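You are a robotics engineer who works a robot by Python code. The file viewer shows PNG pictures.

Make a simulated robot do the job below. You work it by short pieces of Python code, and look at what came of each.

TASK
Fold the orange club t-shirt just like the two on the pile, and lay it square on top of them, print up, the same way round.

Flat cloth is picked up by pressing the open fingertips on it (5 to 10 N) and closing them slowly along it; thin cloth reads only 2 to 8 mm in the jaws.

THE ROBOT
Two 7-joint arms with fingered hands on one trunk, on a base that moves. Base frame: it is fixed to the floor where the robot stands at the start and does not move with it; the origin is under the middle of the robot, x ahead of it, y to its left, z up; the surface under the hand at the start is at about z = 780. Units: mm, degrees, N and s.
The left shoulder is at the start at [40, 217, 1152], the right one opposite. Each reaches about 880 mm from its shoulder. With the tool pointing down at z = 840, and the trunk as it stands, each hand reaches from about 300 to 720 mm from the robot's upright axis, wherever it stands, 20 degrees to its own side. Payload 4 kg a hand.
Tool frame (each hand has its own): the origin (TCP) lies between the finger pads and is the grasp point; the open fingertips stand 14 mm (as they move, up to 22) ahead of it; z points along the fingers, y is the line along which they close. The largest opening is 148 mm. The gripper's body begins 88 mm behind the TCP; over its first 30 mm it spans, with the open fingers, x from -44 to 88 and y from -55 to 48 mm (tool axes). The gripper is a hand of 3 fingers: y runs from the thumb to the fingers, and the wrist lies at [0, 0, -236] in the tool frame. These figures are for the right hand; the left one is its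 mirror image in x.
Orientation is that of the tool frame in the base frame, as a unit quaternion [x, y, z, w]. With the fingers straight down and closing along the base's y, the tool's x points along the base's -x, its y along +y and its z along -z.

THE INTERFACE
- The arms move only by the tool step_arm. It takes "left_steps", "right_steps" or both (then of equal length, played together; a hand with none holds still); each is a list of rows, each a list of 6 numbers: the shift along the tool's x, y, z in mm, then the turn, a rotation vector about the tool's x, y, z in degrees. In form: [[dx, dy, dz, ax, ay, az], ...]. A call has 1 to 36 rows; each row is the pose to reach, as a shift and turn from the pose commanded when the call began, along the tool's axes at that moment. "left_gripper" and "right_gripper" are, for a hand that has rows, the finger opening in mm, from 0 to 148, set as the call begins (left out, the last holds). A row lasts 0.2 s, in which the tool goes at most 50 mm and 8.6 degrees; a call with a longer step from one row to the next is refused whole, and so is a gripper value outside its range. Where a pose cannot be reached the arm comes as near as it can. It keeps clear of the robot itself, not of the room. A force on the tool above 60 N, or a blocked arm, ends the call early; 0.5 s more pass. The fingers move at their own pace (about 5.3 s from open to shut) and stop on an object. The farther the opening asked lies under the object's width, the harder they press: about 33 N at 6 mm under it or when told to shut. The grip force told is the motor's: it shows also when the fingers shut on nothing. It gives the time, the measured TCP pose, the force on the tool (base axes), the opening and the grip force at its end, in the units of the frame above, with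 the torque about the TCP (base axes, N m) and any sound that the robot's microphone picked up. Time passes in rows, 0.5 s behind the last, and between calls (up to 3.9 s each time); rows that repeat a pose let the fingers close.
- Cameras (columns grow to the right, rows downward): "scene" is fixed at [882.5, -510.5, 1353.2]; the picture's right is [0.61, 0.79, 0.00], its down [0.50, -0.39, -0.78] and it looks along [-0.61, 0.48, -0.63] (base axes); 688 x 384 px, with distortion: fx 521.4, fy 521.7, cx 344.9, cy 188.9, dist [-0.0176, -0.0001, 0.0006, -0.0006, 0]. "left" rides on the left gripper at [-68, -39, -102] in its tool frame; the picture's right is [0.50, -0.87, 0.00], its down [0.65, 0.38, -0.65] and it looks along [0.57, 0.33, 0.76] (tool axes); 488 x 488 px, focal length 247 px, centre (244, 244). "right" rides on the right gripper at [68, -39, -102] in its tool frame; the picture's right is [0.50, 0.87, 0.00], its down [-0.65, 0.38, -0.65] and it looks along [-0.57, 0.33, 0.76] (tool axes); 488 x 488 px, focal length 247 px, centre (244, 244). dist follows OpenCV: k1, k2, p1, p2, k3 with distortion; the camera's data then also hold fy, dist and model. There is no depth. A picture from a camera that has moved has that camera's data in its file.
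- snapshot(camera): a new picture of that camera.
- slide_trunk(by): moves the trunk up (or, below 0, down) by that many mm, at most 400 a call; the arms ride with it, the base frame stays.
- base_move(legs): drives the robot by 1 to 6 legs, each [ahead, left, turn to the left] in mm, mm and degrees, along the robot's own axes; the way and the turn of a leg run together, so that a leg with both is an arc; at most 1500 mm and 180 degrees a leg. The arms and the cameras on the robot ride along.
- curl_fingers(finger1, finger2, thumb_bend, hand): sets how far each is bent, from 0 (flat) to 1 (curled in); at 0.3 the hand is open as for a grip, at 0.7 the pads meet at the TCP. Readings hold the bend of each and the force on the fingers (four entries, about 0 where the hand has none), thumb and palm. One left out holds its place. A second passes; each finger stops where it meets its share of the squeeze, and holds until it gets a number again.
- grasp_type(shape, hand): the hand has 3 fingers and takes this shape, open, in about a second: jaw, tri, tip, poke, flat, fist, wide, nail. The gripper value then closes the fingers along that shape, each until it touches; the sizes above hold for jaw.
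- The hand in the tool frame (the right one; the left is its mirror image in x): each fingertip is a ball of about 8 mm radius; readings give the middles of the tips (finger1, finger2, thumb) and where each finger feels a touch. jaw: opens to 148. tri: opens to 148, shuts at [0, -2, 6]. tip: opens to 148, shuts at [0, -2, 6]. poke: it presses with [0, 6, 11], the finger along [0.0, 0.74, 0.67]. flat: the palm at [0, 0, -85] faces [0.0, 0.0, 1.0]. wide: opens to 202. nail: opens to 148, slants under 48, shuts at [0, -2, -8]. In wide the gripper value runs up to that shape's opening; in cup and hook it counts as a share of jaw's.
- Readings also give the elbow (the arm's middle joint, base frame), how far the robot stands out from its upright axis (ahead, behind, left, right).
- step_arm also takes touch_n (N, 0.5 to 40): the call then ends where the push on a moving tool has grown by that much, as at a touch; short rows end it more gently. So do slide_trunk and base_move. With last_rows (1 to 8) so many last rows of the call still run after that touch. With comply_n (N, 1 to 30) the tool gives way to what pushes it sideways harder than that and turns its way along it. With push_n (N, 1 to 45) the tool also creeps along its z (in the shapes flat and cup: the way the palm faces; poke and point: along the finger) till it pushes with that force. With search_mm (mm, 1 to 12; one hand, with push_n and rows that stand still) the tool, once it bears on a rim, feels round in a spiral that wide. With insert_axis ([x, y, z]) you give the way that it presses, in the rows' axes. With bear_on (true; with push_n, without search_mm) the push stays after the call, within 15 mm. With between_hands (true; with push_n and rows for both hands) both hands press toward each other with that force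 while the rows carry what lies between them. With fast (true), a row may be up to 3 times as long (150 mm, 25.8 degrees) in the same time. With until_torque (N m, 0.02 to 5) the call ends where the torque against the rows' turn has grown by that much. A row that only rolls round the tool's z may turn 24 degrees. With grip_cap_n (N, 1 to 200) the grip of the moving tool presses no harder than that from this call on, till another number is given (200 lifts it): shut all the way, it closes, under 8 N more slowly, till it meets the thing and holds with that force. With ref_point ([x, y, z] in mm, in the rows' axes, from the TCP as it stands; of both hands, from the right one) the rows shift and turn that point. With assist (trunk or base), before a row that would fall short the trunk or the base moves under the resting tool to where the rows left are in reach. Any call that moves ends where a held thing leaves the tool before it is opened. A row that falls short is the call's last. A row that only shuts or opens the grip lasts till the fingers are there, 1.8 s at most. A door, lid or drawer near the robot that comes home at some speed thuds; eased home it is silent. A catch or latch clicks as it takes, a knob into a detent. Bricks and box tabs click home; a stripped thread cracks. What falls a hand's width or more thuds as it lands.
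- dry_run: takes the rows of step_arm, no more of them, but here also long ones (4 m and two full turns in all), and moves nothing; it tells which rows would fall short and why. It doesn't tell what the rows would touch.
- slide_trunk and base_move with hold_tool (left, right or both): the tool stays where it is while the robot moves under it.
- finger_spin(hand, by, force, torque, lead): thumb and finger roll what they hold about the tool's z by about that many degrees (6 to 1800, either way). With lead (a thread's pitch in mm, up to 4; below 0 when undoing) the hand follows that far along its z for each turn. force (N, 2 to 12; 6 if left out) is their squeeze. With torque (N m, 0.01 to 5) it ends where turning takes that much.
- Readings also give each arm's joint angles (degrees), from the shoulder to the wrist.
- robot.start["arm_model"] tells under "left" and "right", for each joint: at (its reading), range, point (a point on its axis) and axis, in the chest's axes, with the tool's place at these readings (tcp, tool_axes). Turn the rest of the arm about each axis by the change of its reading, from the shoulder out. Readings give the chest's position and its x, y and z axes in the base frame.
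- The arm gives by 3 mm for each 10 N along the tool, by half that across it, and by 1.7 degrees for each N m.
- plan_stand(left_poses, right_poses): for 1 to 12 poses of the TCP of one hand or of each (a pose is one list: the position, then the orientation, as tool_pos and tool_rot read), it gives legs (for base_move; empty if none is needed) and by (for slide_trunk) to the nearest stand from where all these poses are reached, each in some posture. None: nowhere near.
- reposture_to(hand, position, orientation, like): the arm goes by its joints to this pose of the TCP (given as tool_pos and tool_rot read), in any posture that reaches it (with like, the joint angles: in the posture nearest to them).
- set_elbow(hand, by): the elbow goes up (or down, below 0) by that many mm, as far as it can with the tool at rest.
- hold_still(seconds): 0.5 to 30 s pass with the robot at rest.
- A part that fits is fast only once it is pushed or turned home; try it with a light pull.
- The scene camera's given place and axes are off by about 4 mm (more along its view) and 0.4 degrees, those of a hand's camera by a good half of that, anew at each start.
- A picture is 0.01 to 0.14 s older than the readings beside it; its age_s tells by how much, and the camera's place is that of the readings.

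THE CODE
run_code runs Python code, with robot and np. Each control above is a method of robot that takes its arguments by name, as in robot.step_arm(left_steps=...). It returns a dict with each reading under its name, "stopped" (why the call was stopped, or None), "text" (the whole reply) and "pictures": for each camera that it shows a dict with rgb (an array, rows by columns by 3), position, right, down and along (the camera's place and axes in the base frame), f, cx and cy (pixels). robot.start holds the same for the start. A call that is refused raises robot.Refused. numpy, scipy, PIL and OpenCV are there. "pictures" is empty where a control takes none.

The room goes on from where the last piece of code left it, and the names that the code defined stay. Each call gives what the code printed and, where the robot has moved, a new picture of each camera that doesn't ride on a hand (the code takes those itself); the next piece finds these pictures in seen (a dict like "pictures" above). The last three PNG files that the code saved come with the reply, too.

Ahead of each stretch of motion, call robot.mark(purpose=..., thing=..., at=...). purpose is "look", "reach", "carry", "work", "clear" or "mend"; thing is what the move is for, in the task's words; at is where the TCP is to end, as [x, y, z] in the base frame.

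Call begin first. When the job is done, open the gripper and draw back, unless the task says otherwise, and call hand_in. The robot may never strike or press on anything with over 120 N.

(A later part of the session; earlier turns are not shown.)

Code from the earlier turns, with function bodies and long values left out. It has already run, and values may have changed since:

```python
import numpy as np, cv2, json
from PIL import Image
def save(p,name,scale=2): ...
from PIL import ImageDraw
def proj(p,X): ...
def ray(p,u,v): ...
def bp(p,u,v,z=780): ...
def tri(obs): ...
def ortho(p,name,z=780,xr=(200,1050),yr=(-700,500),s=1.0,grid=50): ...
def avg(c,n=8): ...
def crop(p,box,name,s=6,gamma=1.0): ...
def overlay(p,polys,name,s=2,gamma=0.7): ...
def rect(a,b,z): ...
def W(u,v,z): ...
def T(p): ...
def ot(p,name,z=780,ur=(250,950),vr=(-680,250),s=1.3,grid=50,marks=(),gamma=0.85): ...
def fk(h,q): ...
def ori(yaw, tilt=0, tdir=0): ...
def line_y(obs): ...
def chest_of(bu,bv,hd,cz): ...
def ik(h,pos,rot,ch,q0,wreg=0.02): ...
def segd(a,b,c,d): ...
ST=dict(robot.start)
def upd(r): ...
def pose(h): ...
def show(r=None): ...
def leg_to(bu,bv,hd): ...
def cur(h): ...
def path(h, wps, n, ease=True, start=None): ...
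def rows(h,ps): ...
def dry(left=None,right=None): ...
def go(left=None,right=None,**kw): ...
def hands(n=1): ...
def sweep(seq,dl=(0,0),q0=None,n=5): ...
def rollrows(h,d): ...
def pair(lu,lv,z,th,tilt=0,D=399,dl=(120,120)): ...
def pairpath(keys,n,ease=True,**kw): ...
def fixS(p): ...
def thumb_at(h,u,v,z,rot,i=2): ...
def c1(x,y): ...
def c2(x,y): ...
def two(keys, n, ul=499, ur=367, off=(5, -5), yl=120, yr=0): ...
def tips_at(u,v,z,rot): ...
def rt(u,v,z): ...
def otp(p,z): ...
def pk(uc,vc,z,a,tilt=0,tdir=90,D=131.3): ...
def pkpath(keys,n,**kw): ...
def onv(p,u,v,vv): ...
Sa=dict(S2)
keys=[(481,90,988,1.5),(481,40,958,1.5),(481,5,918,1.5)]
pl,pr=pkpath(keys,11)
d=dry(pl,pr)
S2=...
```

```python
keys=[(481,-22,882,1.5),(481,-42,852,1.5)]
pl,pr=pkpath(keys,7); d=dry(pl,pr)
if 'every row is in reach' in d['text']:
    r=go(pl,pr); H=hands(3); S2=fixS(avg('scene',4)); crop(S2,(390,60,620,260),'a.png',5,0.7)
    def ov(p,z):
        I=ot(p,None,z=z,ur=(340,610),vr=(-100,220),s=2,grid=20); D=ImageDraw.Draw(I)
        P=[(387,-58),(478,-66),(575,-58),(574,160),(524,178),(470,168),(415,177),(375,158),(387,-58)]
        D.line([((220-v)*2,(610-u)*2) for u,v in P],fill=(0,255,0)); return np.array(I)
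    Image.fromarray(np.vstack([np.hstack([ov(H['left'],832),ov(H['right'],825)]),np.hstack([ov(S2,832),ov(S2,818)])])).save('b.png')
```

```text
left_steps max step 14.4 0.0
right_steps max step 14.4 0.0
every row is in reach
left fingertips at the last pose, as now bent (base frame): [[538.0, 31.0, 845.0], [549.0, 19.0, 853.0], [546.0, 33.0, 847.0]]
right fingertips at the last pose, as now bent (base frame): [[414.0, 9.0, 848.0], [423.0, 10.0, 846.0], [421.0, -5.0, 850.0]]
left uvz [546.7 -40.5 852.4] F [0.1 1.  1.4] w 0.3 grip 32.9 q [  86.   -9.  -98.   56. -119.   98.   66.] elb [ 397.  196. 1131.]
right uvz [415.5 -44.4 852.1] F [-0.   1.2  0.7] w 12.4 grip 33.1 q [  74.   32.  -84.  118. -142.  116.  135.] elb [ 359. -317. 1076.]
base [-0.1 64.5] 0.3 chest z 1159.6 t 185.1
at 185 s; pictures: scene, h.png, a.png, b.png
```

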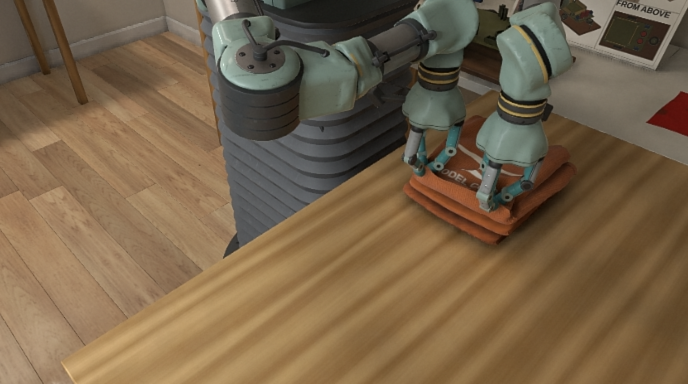

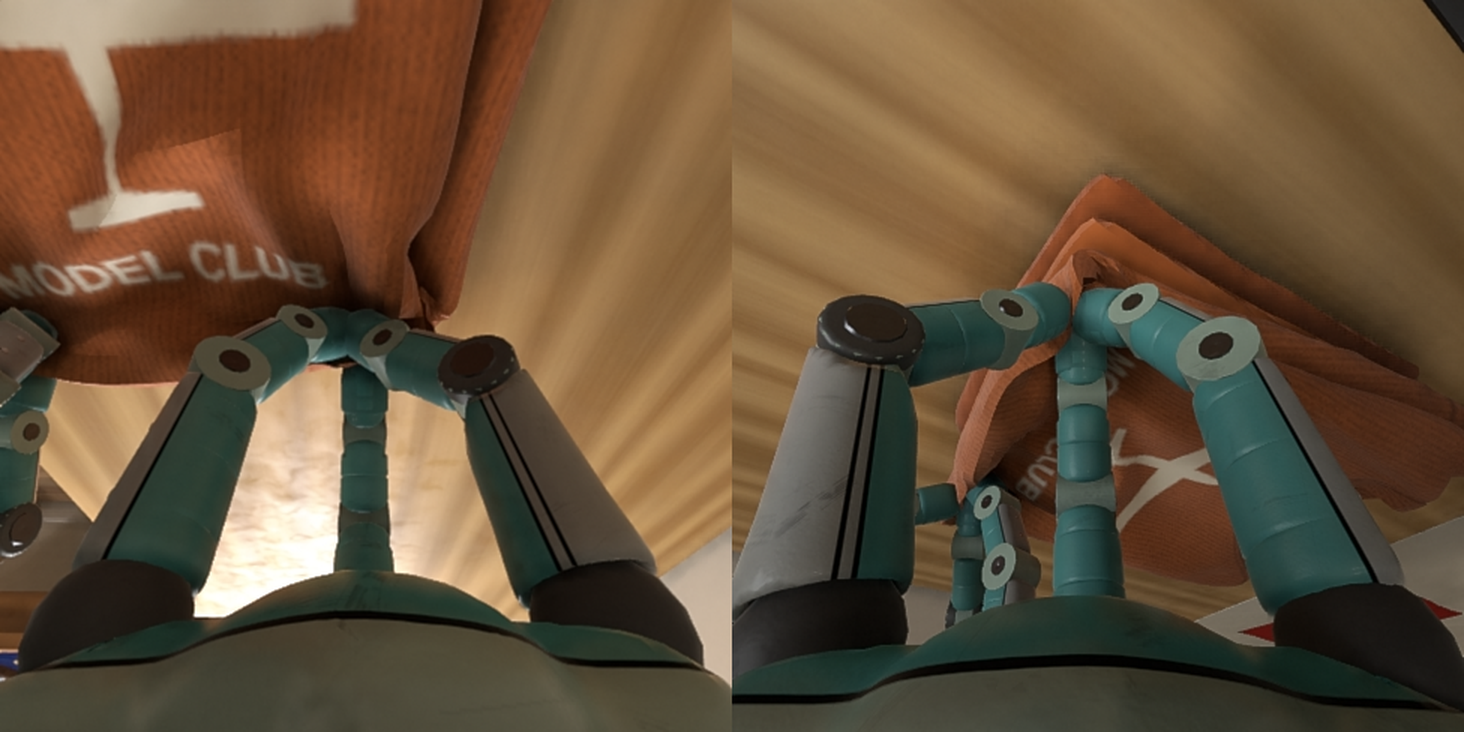

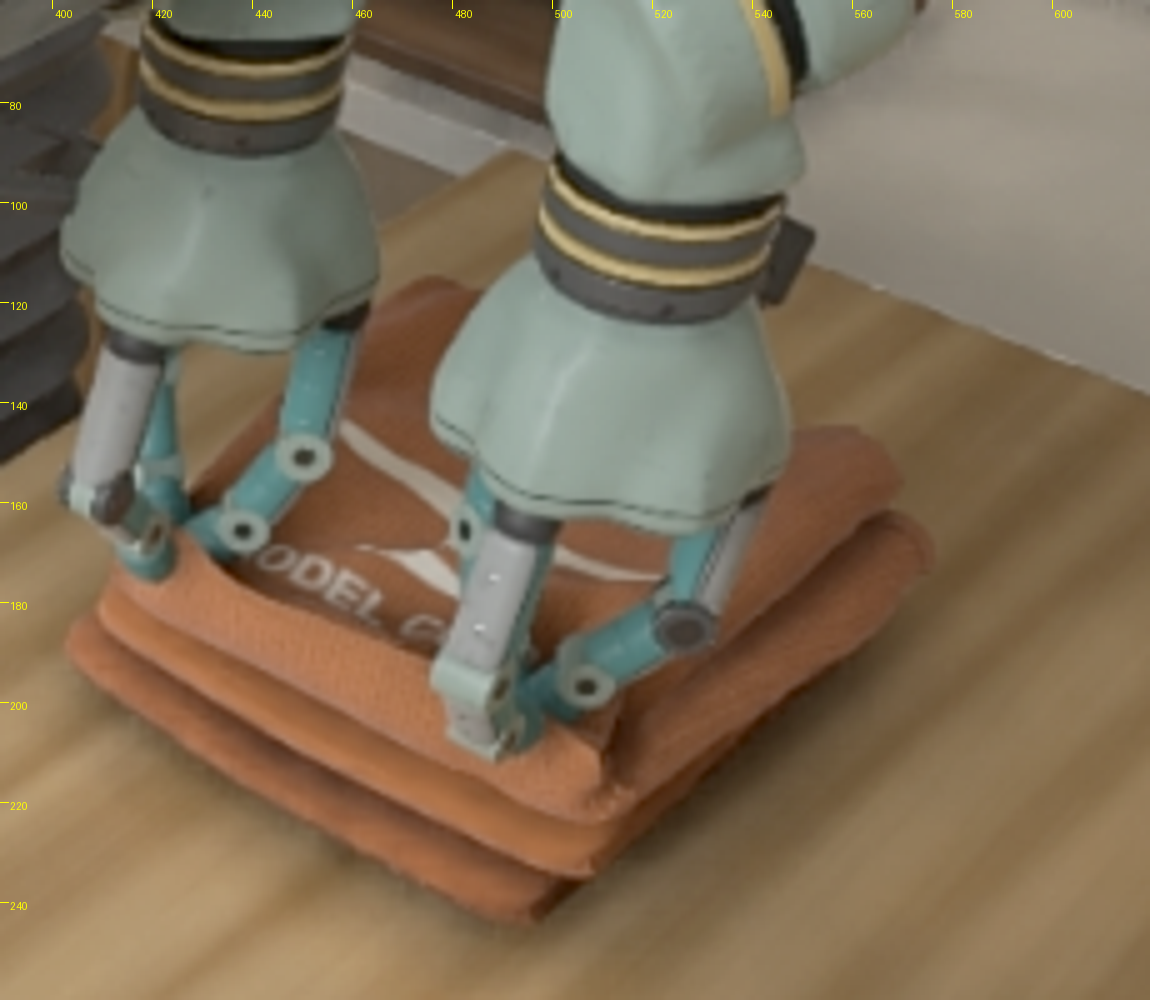

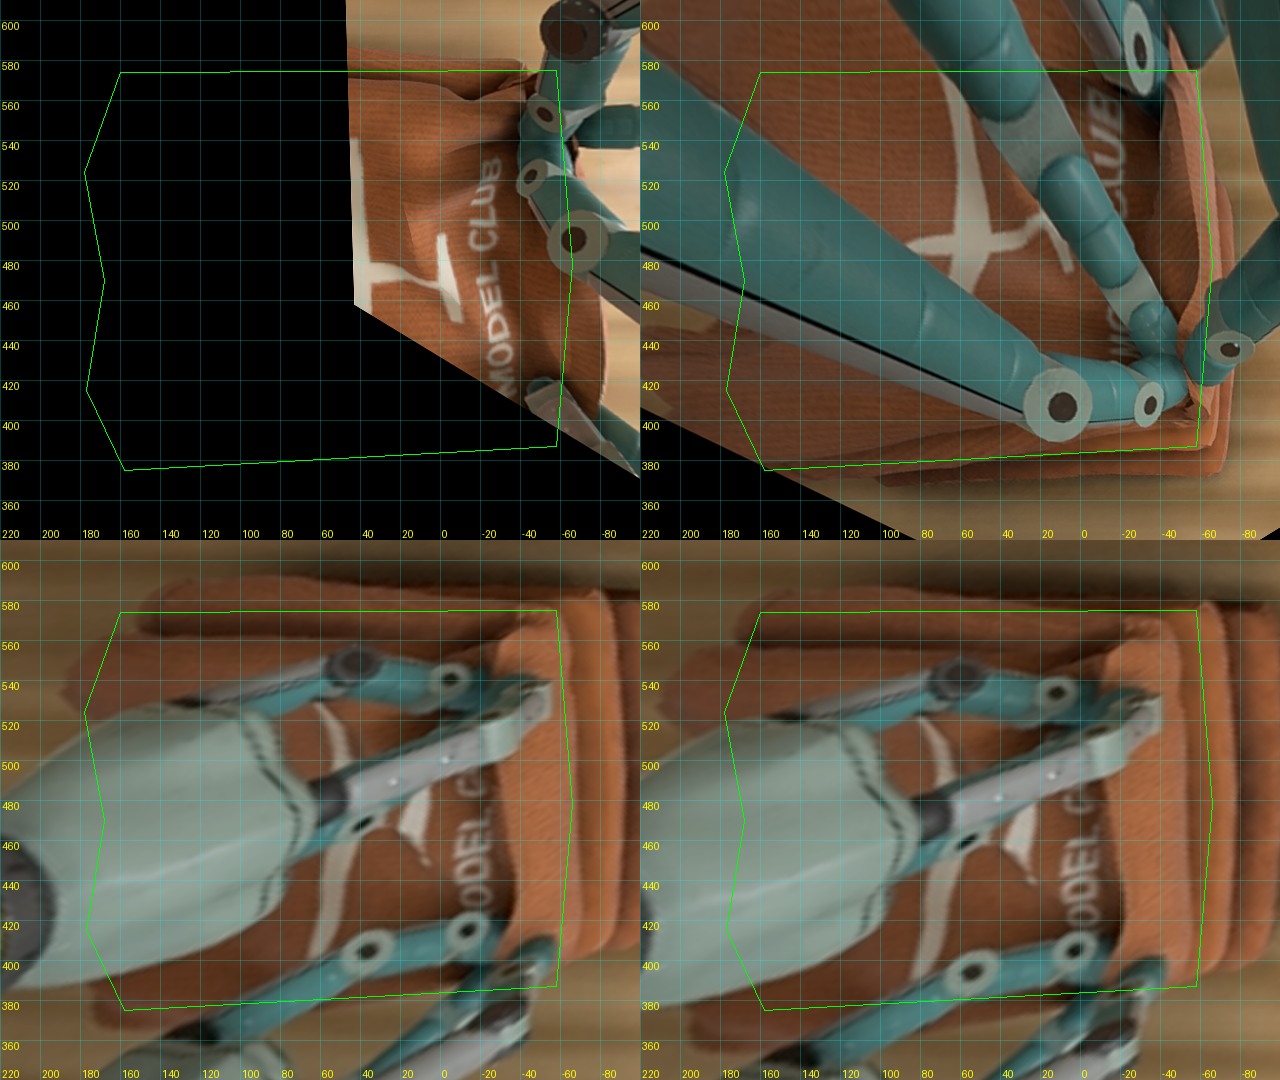

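```python
pl,pr=pkpath([(477,-47,849,1.5)],3)
r=go(pl,pr)
robot.mark(purpose='clear',thing='folded orange t-shirt',at=list(W(412,-49,849)))
r=go([cur('left')]*7,[cur('right')]*7,left_gripper=36,right_gripper=40)
H=hands(3); S2=fixS(avg('scene',4)); crop(S2,(390,60,620,260),'a.png',5,0.7)
```

```text
left uvz [543.  -45.9 849.4] F [1.7 1.1 1.6] w 0.3 grip 33.1 q [  86.  -10.  -98.   56. -119.   98.   67.] elb [ 395.  193. 1129.]
right uvz [411.8 -49.9 848.6] F [0.7 1.  1.2] w 12.4 grip 33.2 q [  74.   33.  -84.  119. -142.  116.  136.] elb [ 356. -323. 1074.]
base [-0.1 64.5] 0.3 chest z 1159.6 t 186.1
left uvz [543.  -46.3 849.2] F [0.5 0.  0.2] w 18.1 grip 0.6 q [  86.  -10.  -98.   56. -119.   98.   67.] elb [ 395.  193. 1129.]
right uvz [411.4 -50.1 848.4] F [-0.1  0.2  0.6] w 39.8 grip 0.1 q [  74.   33.  -84.  119. -142.  116.  136.] elb [ 356. -323. 1074.]
base [-0.1 64.5] 0.3 chest z 1159.5 t 188.8
at 189 s; pictures: scene, h.png, a.png
```

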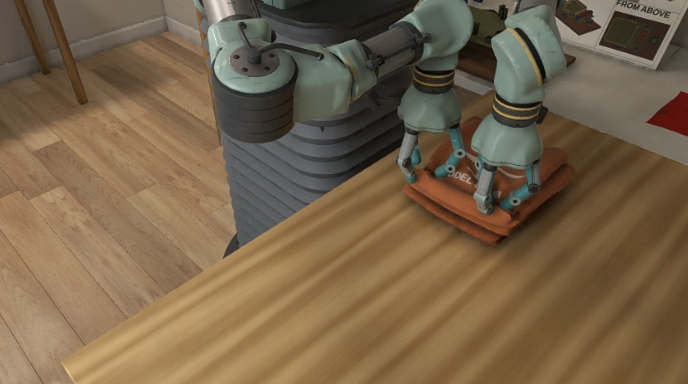

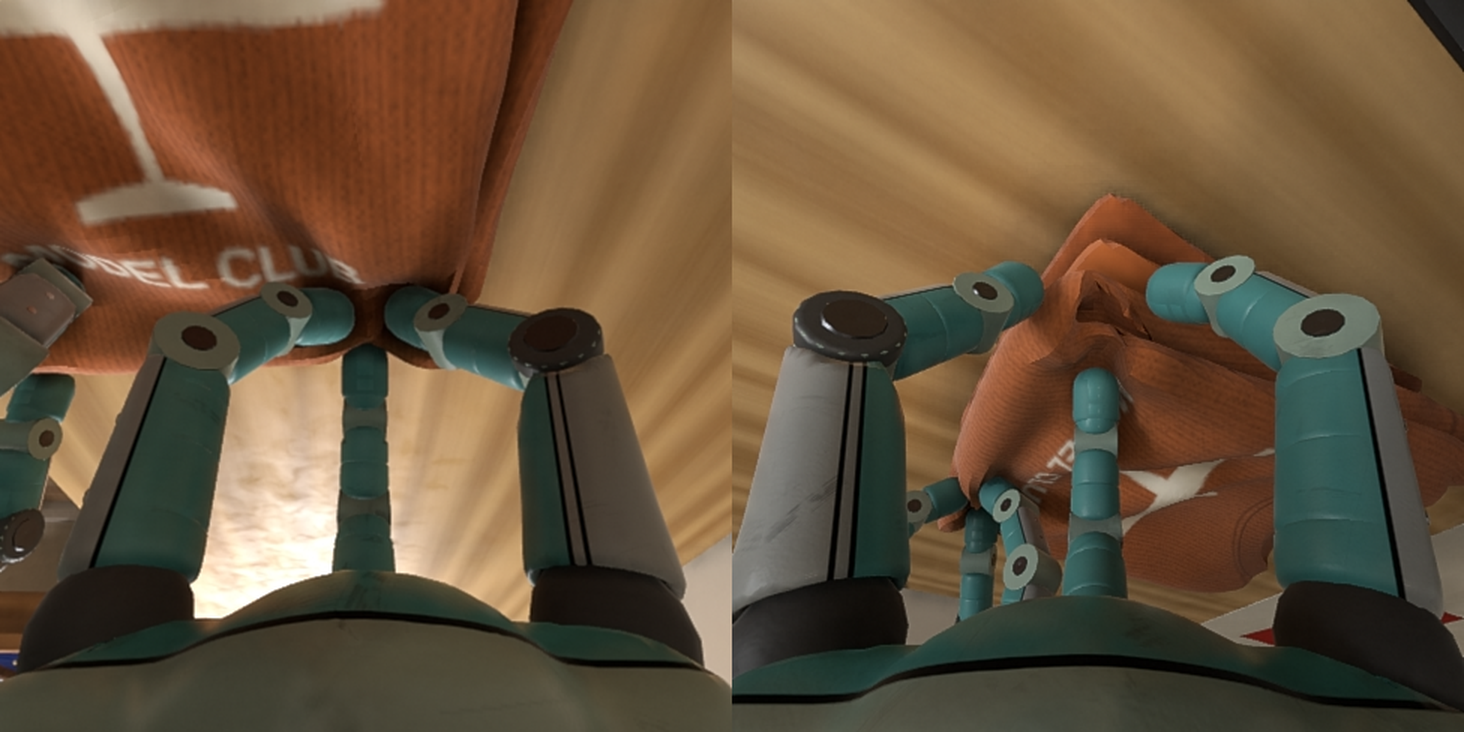

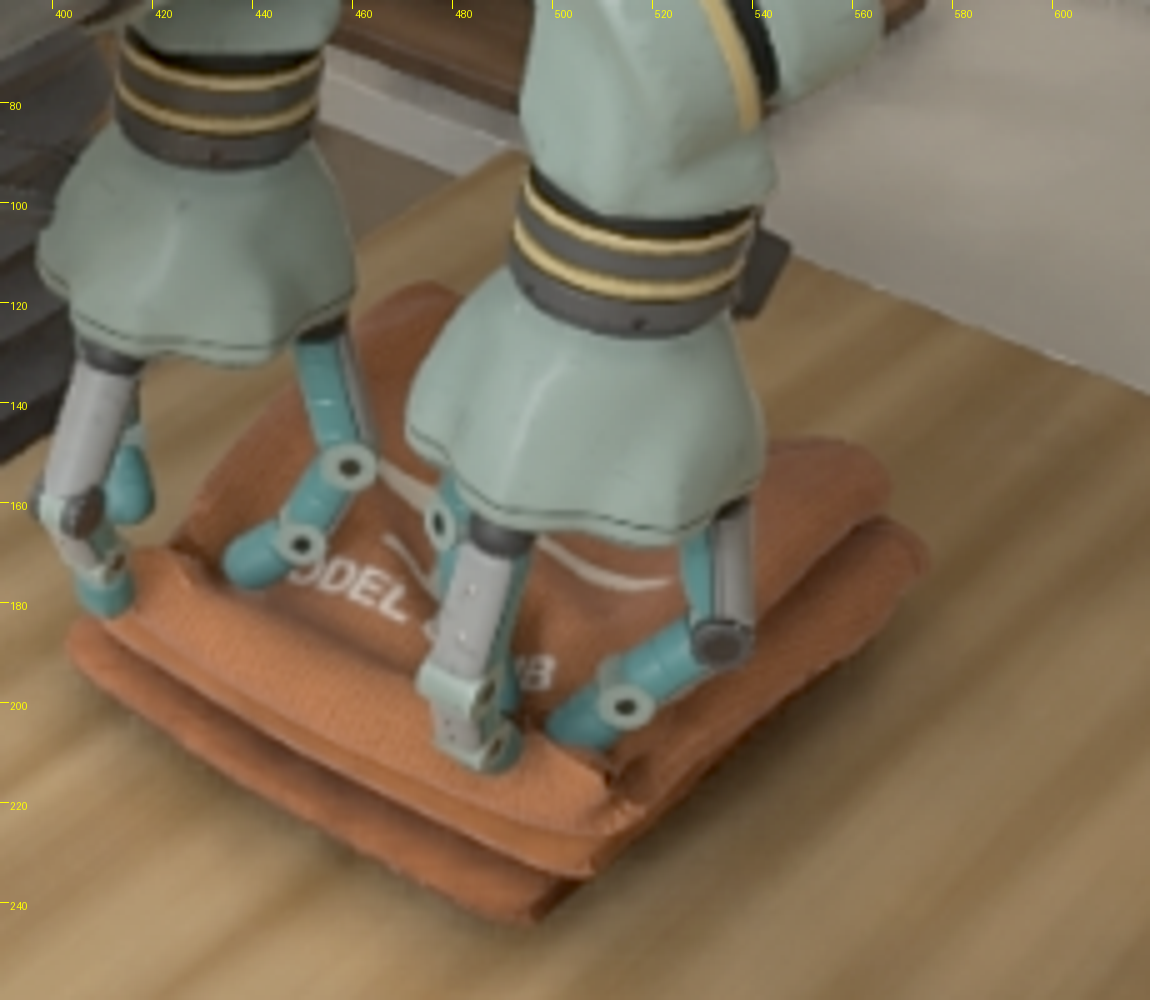

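```python
r=go([cur('left')]*4,[cur('right')]*4,left_gripper=44,right_gripper=44)
if ST['left_gripper_width']>30:
    robot.mark(purpose='clear',thing='folded orange t-shirt',at=list(W(400,-70,985)))
    l0,r0=cur('left'),cur('right')
    pl=path('left',[(l0[0]+W(0,-2,40),l0[1]),(W(535,60,1000),ori(120))],12)
    pr=path('right',[(r0[0]+W(0,-2,40),r0[1]),(W(405,-60,985),ori(0))],12)
    d=dry(pl,pr)
    if 'every row is in reach' in d['text']: r=go(pl,pr)
H=hands(4); S2=fixS(avg('scene',6)); crop(S2,(390,90,610,260),'a.png',5,0.7)
Image.fromarray(np.vstack([np.hstack([ov(H['left'],832),ov(H['right'],832)]),np.hstack([ov(S2,832),ov(S2,818)])])).save('b.png')
```

```text
left uvz [542.9 -46.3 849.2] F [0.4 0.6 0.2] w 44.2 grip 0.1 q [  86.  -10.  -98.   56. -119.   98.   67.] elb [ 395.  193. 1129.]
right uvz [411.4 -50.1 848.4] F [-0.1  0.1  0.7] w 43.6 grip 0.0 q [  74.   33.  -84.  119. -142.  116.  136.] elb [ 356. -323. 1074.]
base [-0.1 64.5] 0.3 chest z 1159.5 t 190.4
left_steps max step 20.9 0.2
right_steps max step 14.2 0.2
every row is in reach
left fingertips at the last pose, as now bent (base frame): [[495.0, 144.0, 994.0], [526.0, 102.0, 994.0], [546.0, 151.0, 994.0]]
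right fingertips at the last pose, as now bent (base frame): [[382.0, 6.0, 979.0], [433.0, 13.0, 979.0], [414.0, -35.0, 978.0]]
left uvz [ 534.8   58.9 1000.3] F [ 0.6 -0.1 -0.7] w 43.9 grip 0.1 q [ 102.    8.  -94.   77. -113.  110.   63.] elb [ 399.  305. 1231.]
right uvz [404.9 -60.9 985. ] F [-0.1  0.2 -0.3] w 43.6 grip 0.0 q [  90.   34.  -76.  122. -128.  128.  133.] elb [ 363. -331. 1161.]
base [-0.1 64.5] 0.3 chest z 1154.3 t 193.4
at 193 s; pictures: scene, h.png, a.png, b.png
```

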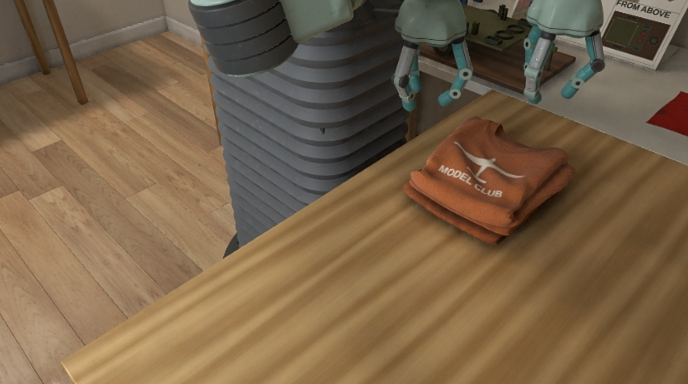

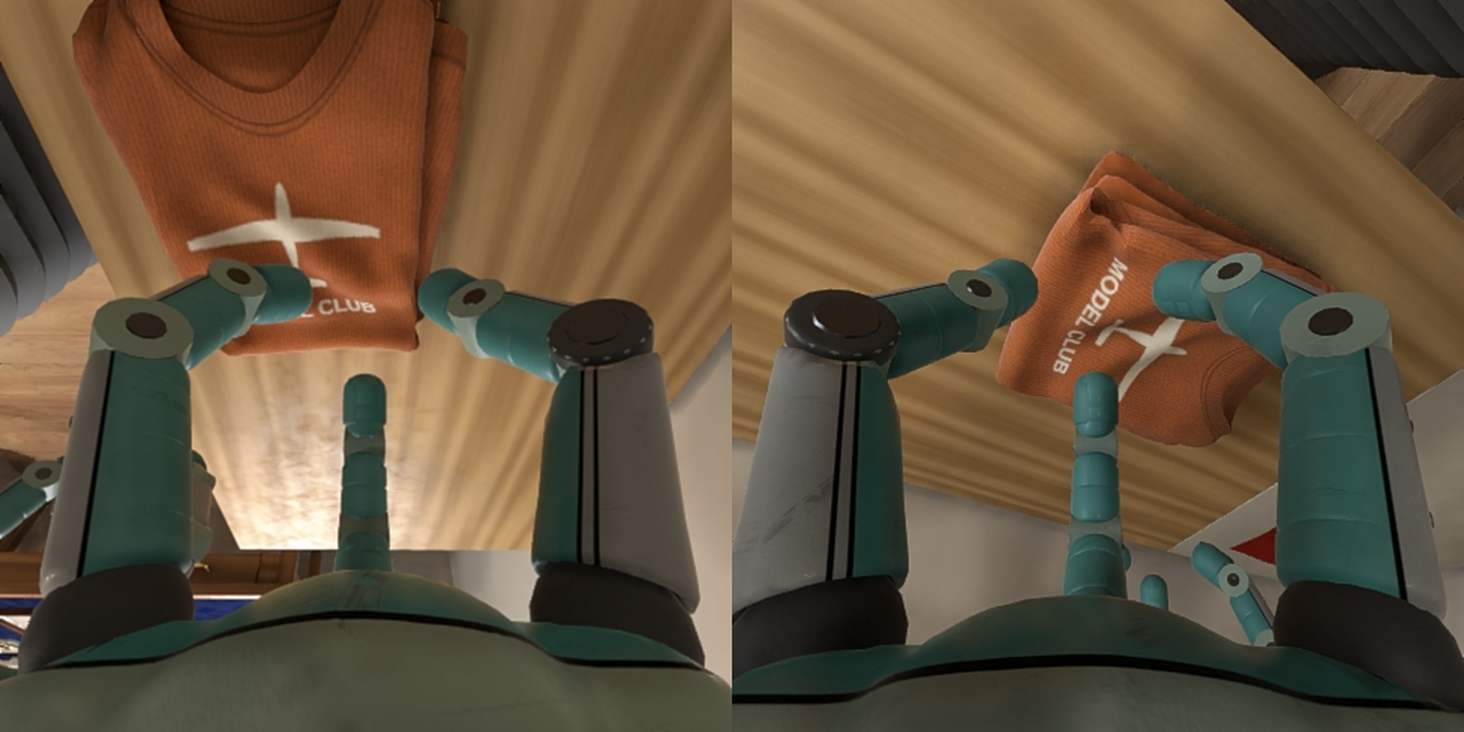

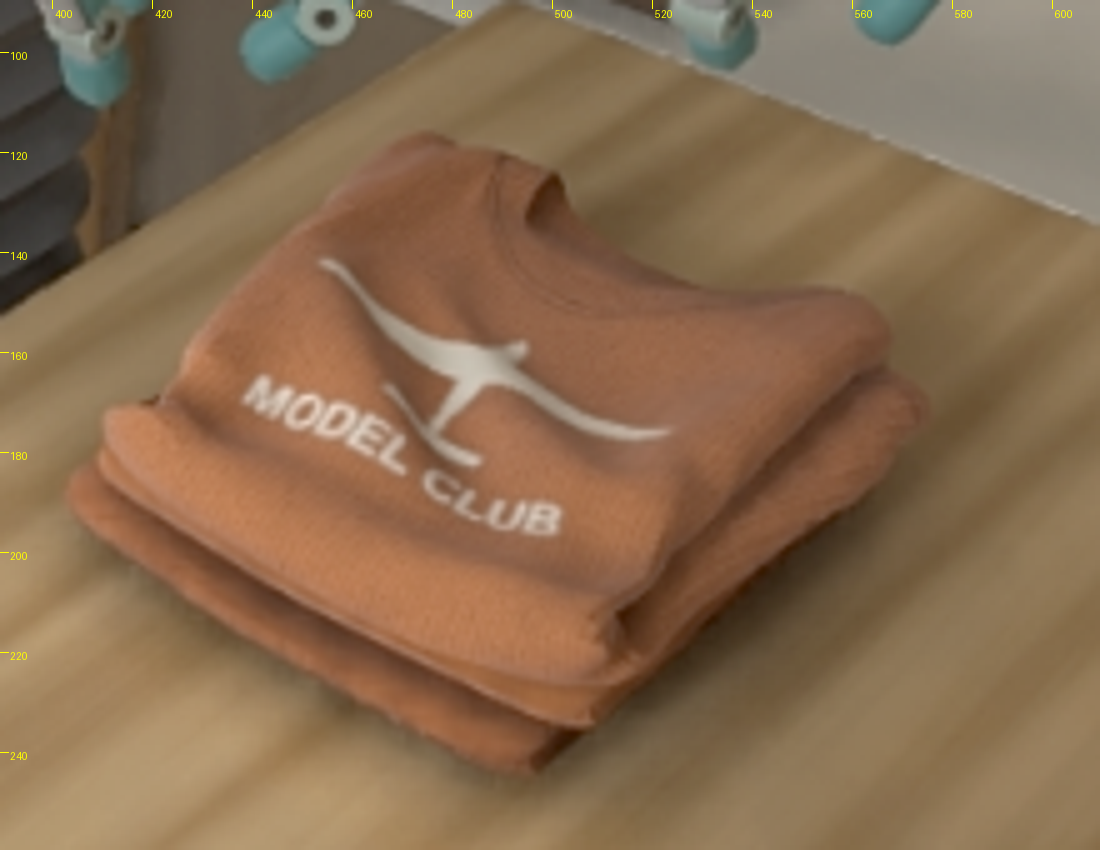

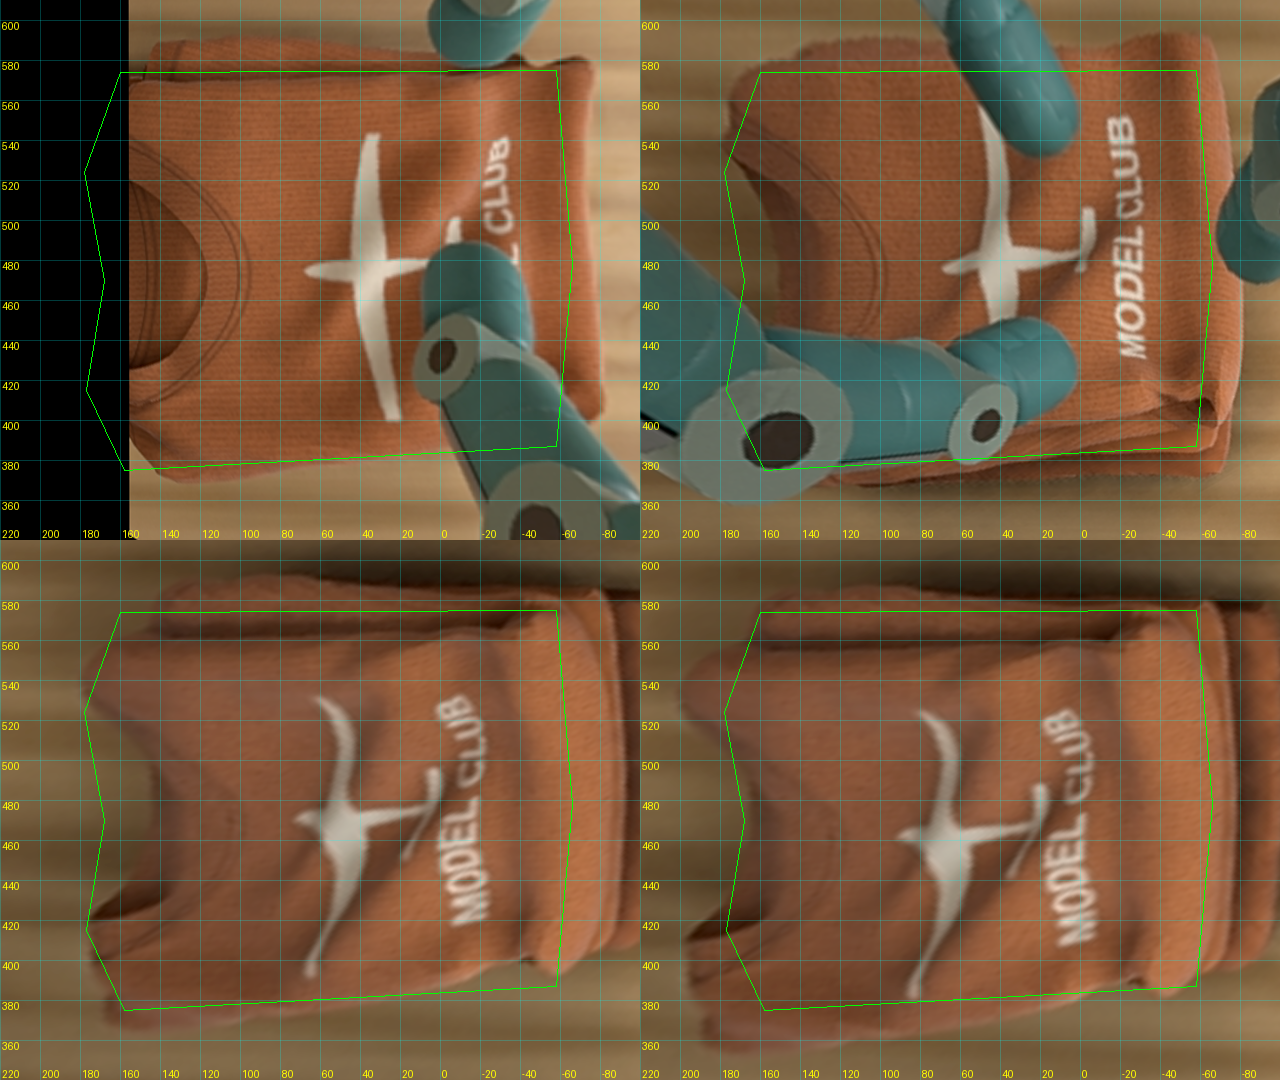

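```python
Lf,Rf=H['left'],H['right']
def sc(x,y): return (390+x/5-.5,90+y/5-.5)
def lc(x,y): return (x/1.5-.5,y/1.5-.5)
def rc(x,y): return ((x-732)/1.5-.5,y/1.5-.5)
for nm,obs in [('wing near',[(S2,*sc(320,261)),(Lf,*lc(188,246))]),('wing far',[(S2,*sc(668,432)),(Lf,*lc(378,233))]),('nose',[(S2,*sc(524,343)),(Lf,*lc(279,183)),(Rf,*rc(1186,354))]),('B',[(S2,*sc(545,520)),(Lf,*lc(368,306)),(Rf,*rc(1060,368))]),('M',[(S2,*sc(262,393)),(Rf,*rc(1119,268))]),('fold far',[(S2,*sc(605,625)),(Lf,*lc(416,348)),(Rf,*rc(1000,380))])]:
    X,e=tri(obs); print(nm,T(X),e)
crop(Lf,(30,0,330,250),'a.png',4,0.7); crop(Rf,(160,90,420,310),'b.png',4,0.7)
```

```text
wing near [410.1  32.9 855.1] [array([0.3, 0.3]), array([-0.7,  0.2])]
wing far [540.5  39.6 848.4] [array([0.6, 0.3]), array([-1. ,  0.3])]
nose [473.9  67.3 834.7] [array([0.8, 0.6]), array([-1. ,  0.9]), array([ 0.5, -0. ])]
B [534.6 -22.8 844.5] [array([0.6, 0.8]), array([-0.3,  1.6]), array([ 1.6, -0. ])]
M [431.7 -29.4 844. ] [array([-0.2,  0.1]), array([0.1, 0.3])]
fold far [574.6 -61.4 848.6] [array([-1. ,  2.3]), array([-1.6,  1. ]), array([1.7, 2.8])]
at 193 s; pictures: a.png, b.png
```

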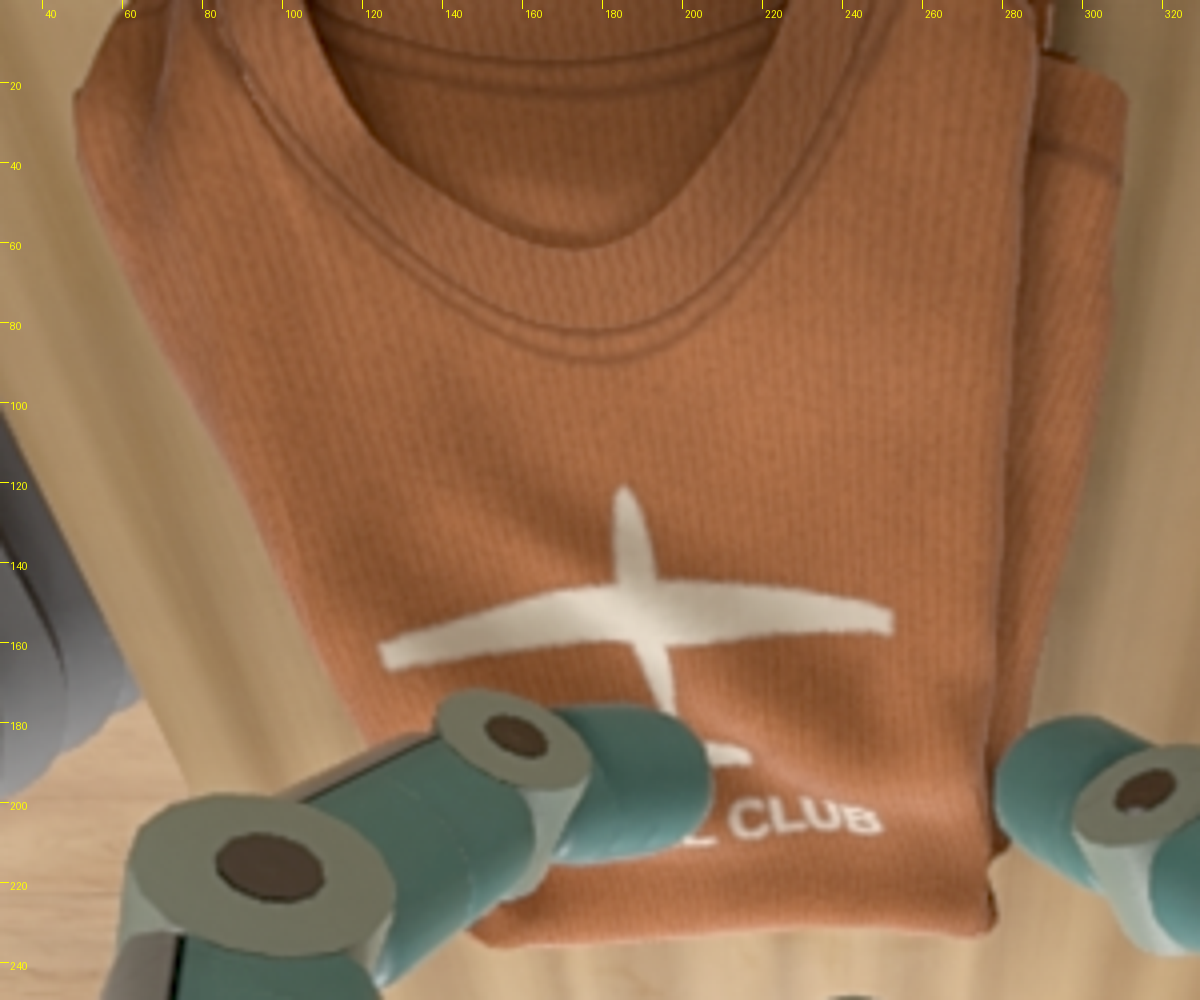

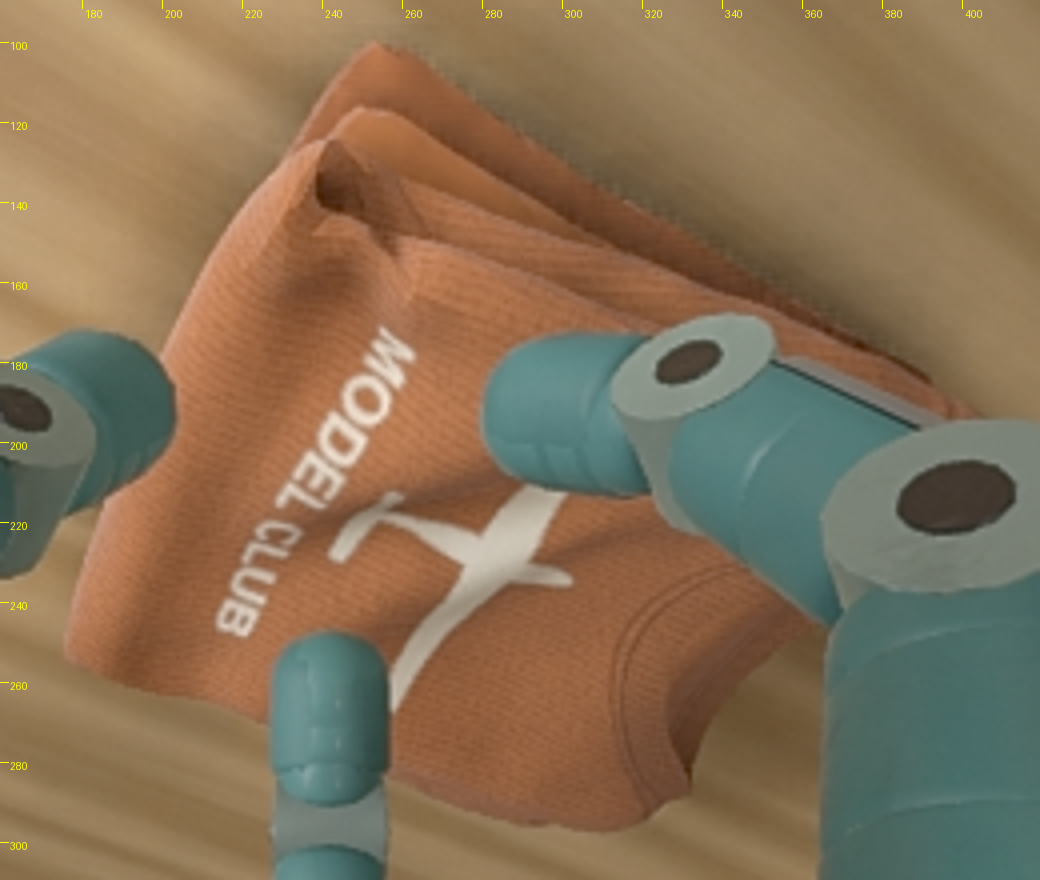

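```python
robot.mark(purpose='clear',thing='folded orange t-shirt',at=list(W(390,-190,1030)))
pl=path('left',[(W(480,200,1050),ori(120))],12); pr=path('right',[(W(390,-190,1030),ori(0))],12)
d=dry(pl,pr)
if 'every row is in reach' in d['text']: r=go(pl,pr,left_gripper=120,right_gripper=120)
H=hands(4); S2=fixS(avg('scene',6)); crop(S2,(390,90,610,260),'a.png',5,0.7)
Image.fromarray(np.hstack([ov(H['left'],838),ov(H['right'],838)])).save('b.png')
```

```text
left_steps max step 16.4 0.0
right_steps max step 14.3 0.0
every row is in reach
left fingertips at the last pose, as now bent (base frame): [[420.0, 274.0, 1044.0], [452.0, 233.0, 1044.0], [472.0, 281.0, 1044.0]]
right fingertips at the last pose, as now bent (base frame): [[385.0, -125.0, 1023.0], [436.0, -117.0, 1023.0], [417.0, -166.0, 1023.0]]
left uvz [ 479.9  199.  1050.6] F [ 0.6  0.  -0.5] w 118.6 grip 0.1 q [ 110.   31.  -94.  101. -110.  115.   61.] elb [ 349.  446. 1263.]
right uvz [ 389.7 -191.2 1029.6] F [0.1 0.5 0. ] w 116.8 grip 0.1 q [  97.   56.  -76.  124. -122.  131.  114.] elb [ 273. -436. 1192.]
base [-0.1 64.5] 0.3 chest z 1154.3 t 196.3
at 196 s; pictures: scene, h.png, a.png, b.png
```

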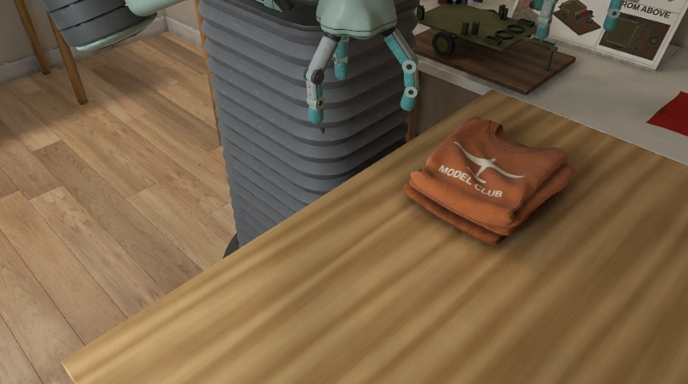

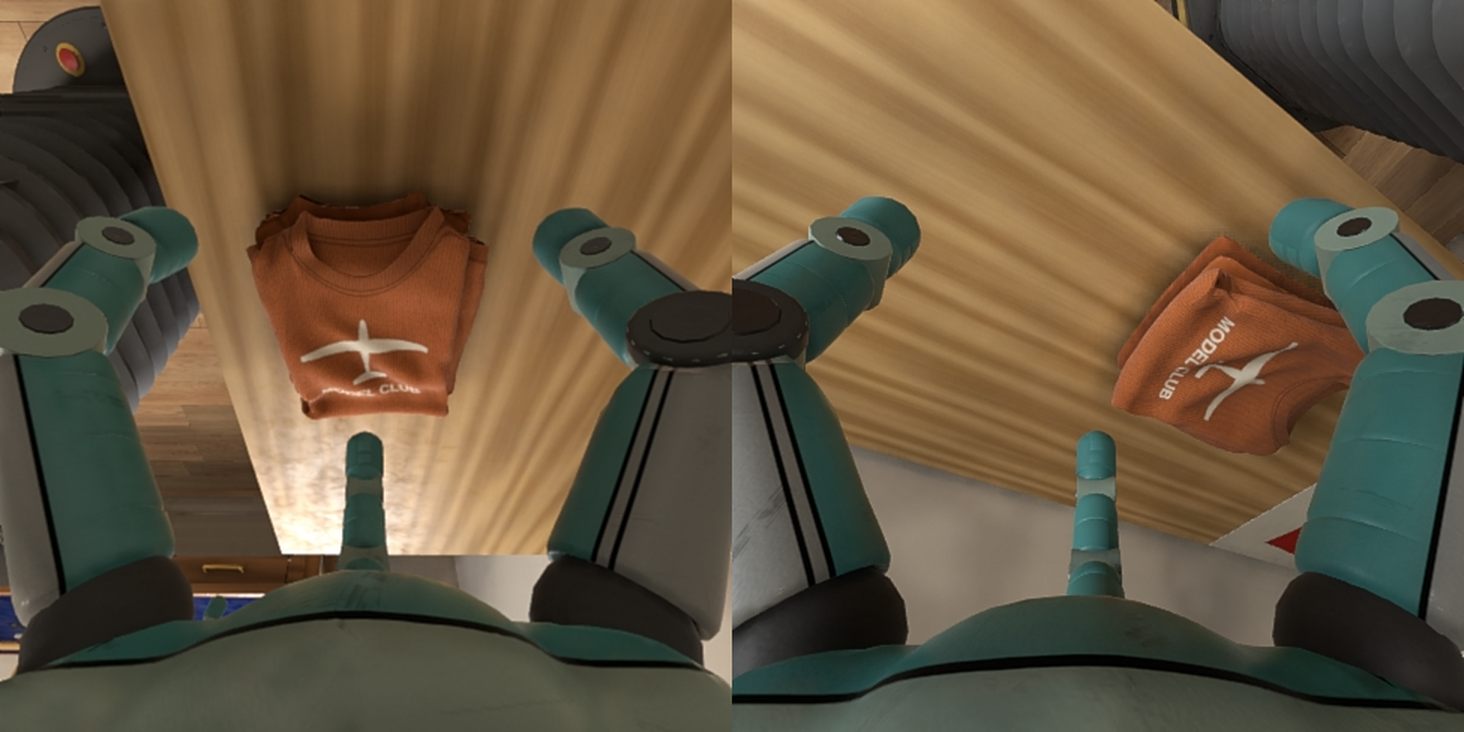

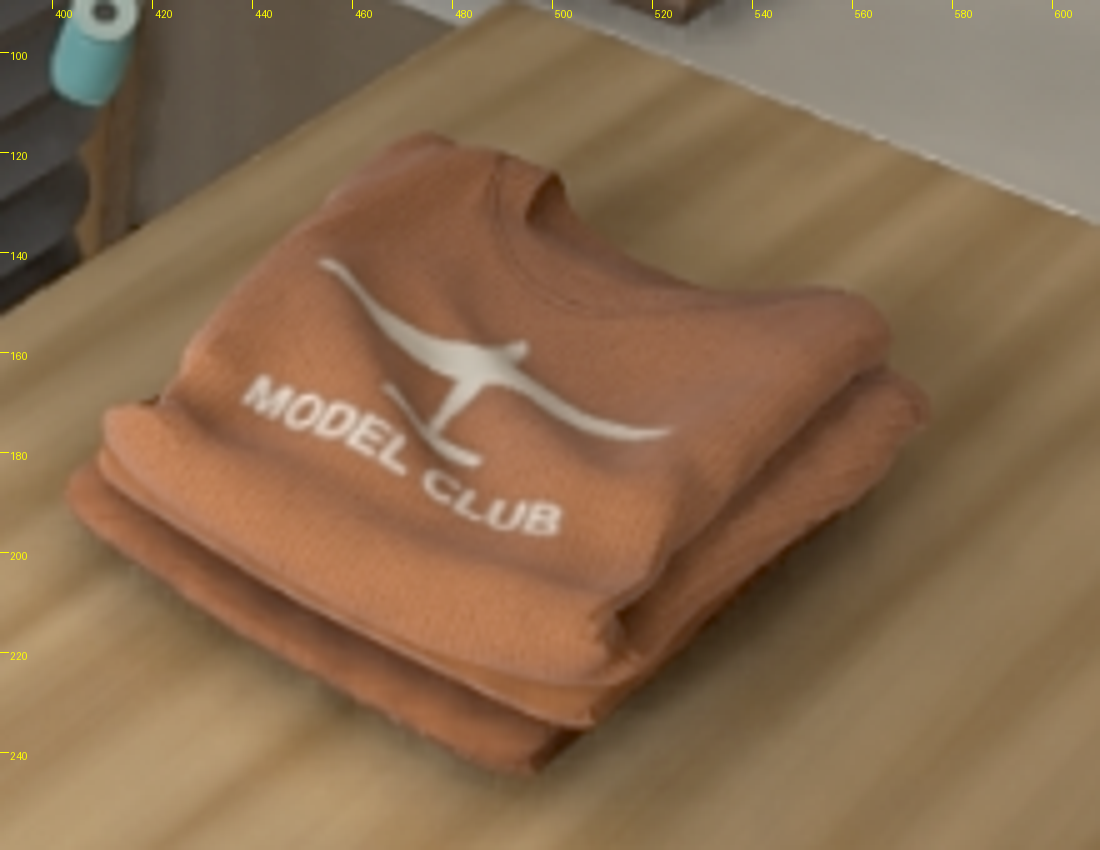

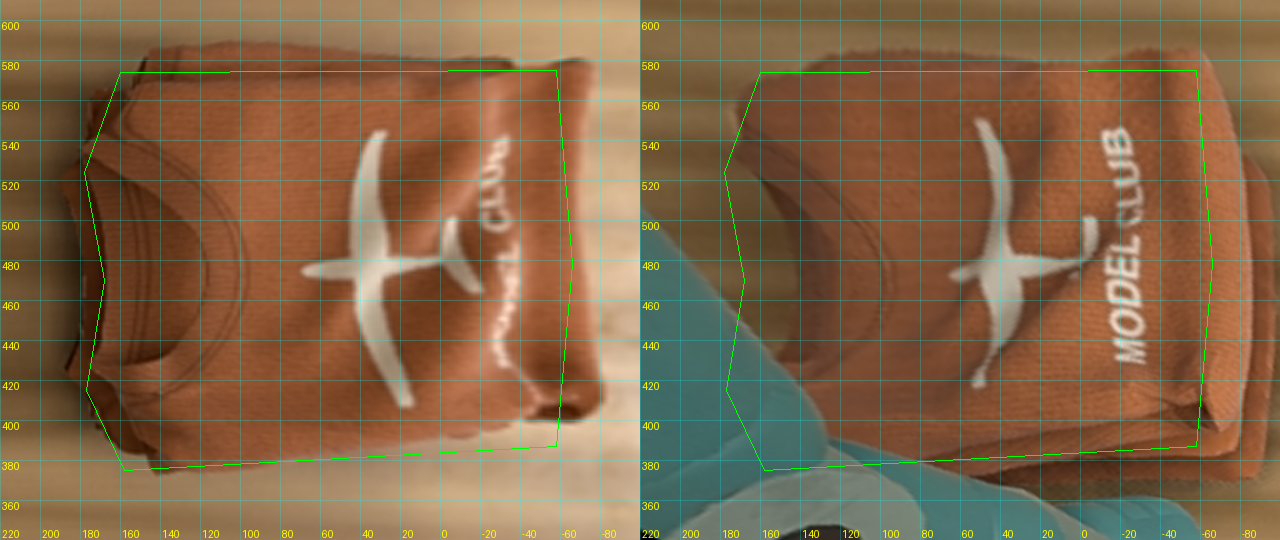

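Request:
hand_in()

```text
Handed in.
```

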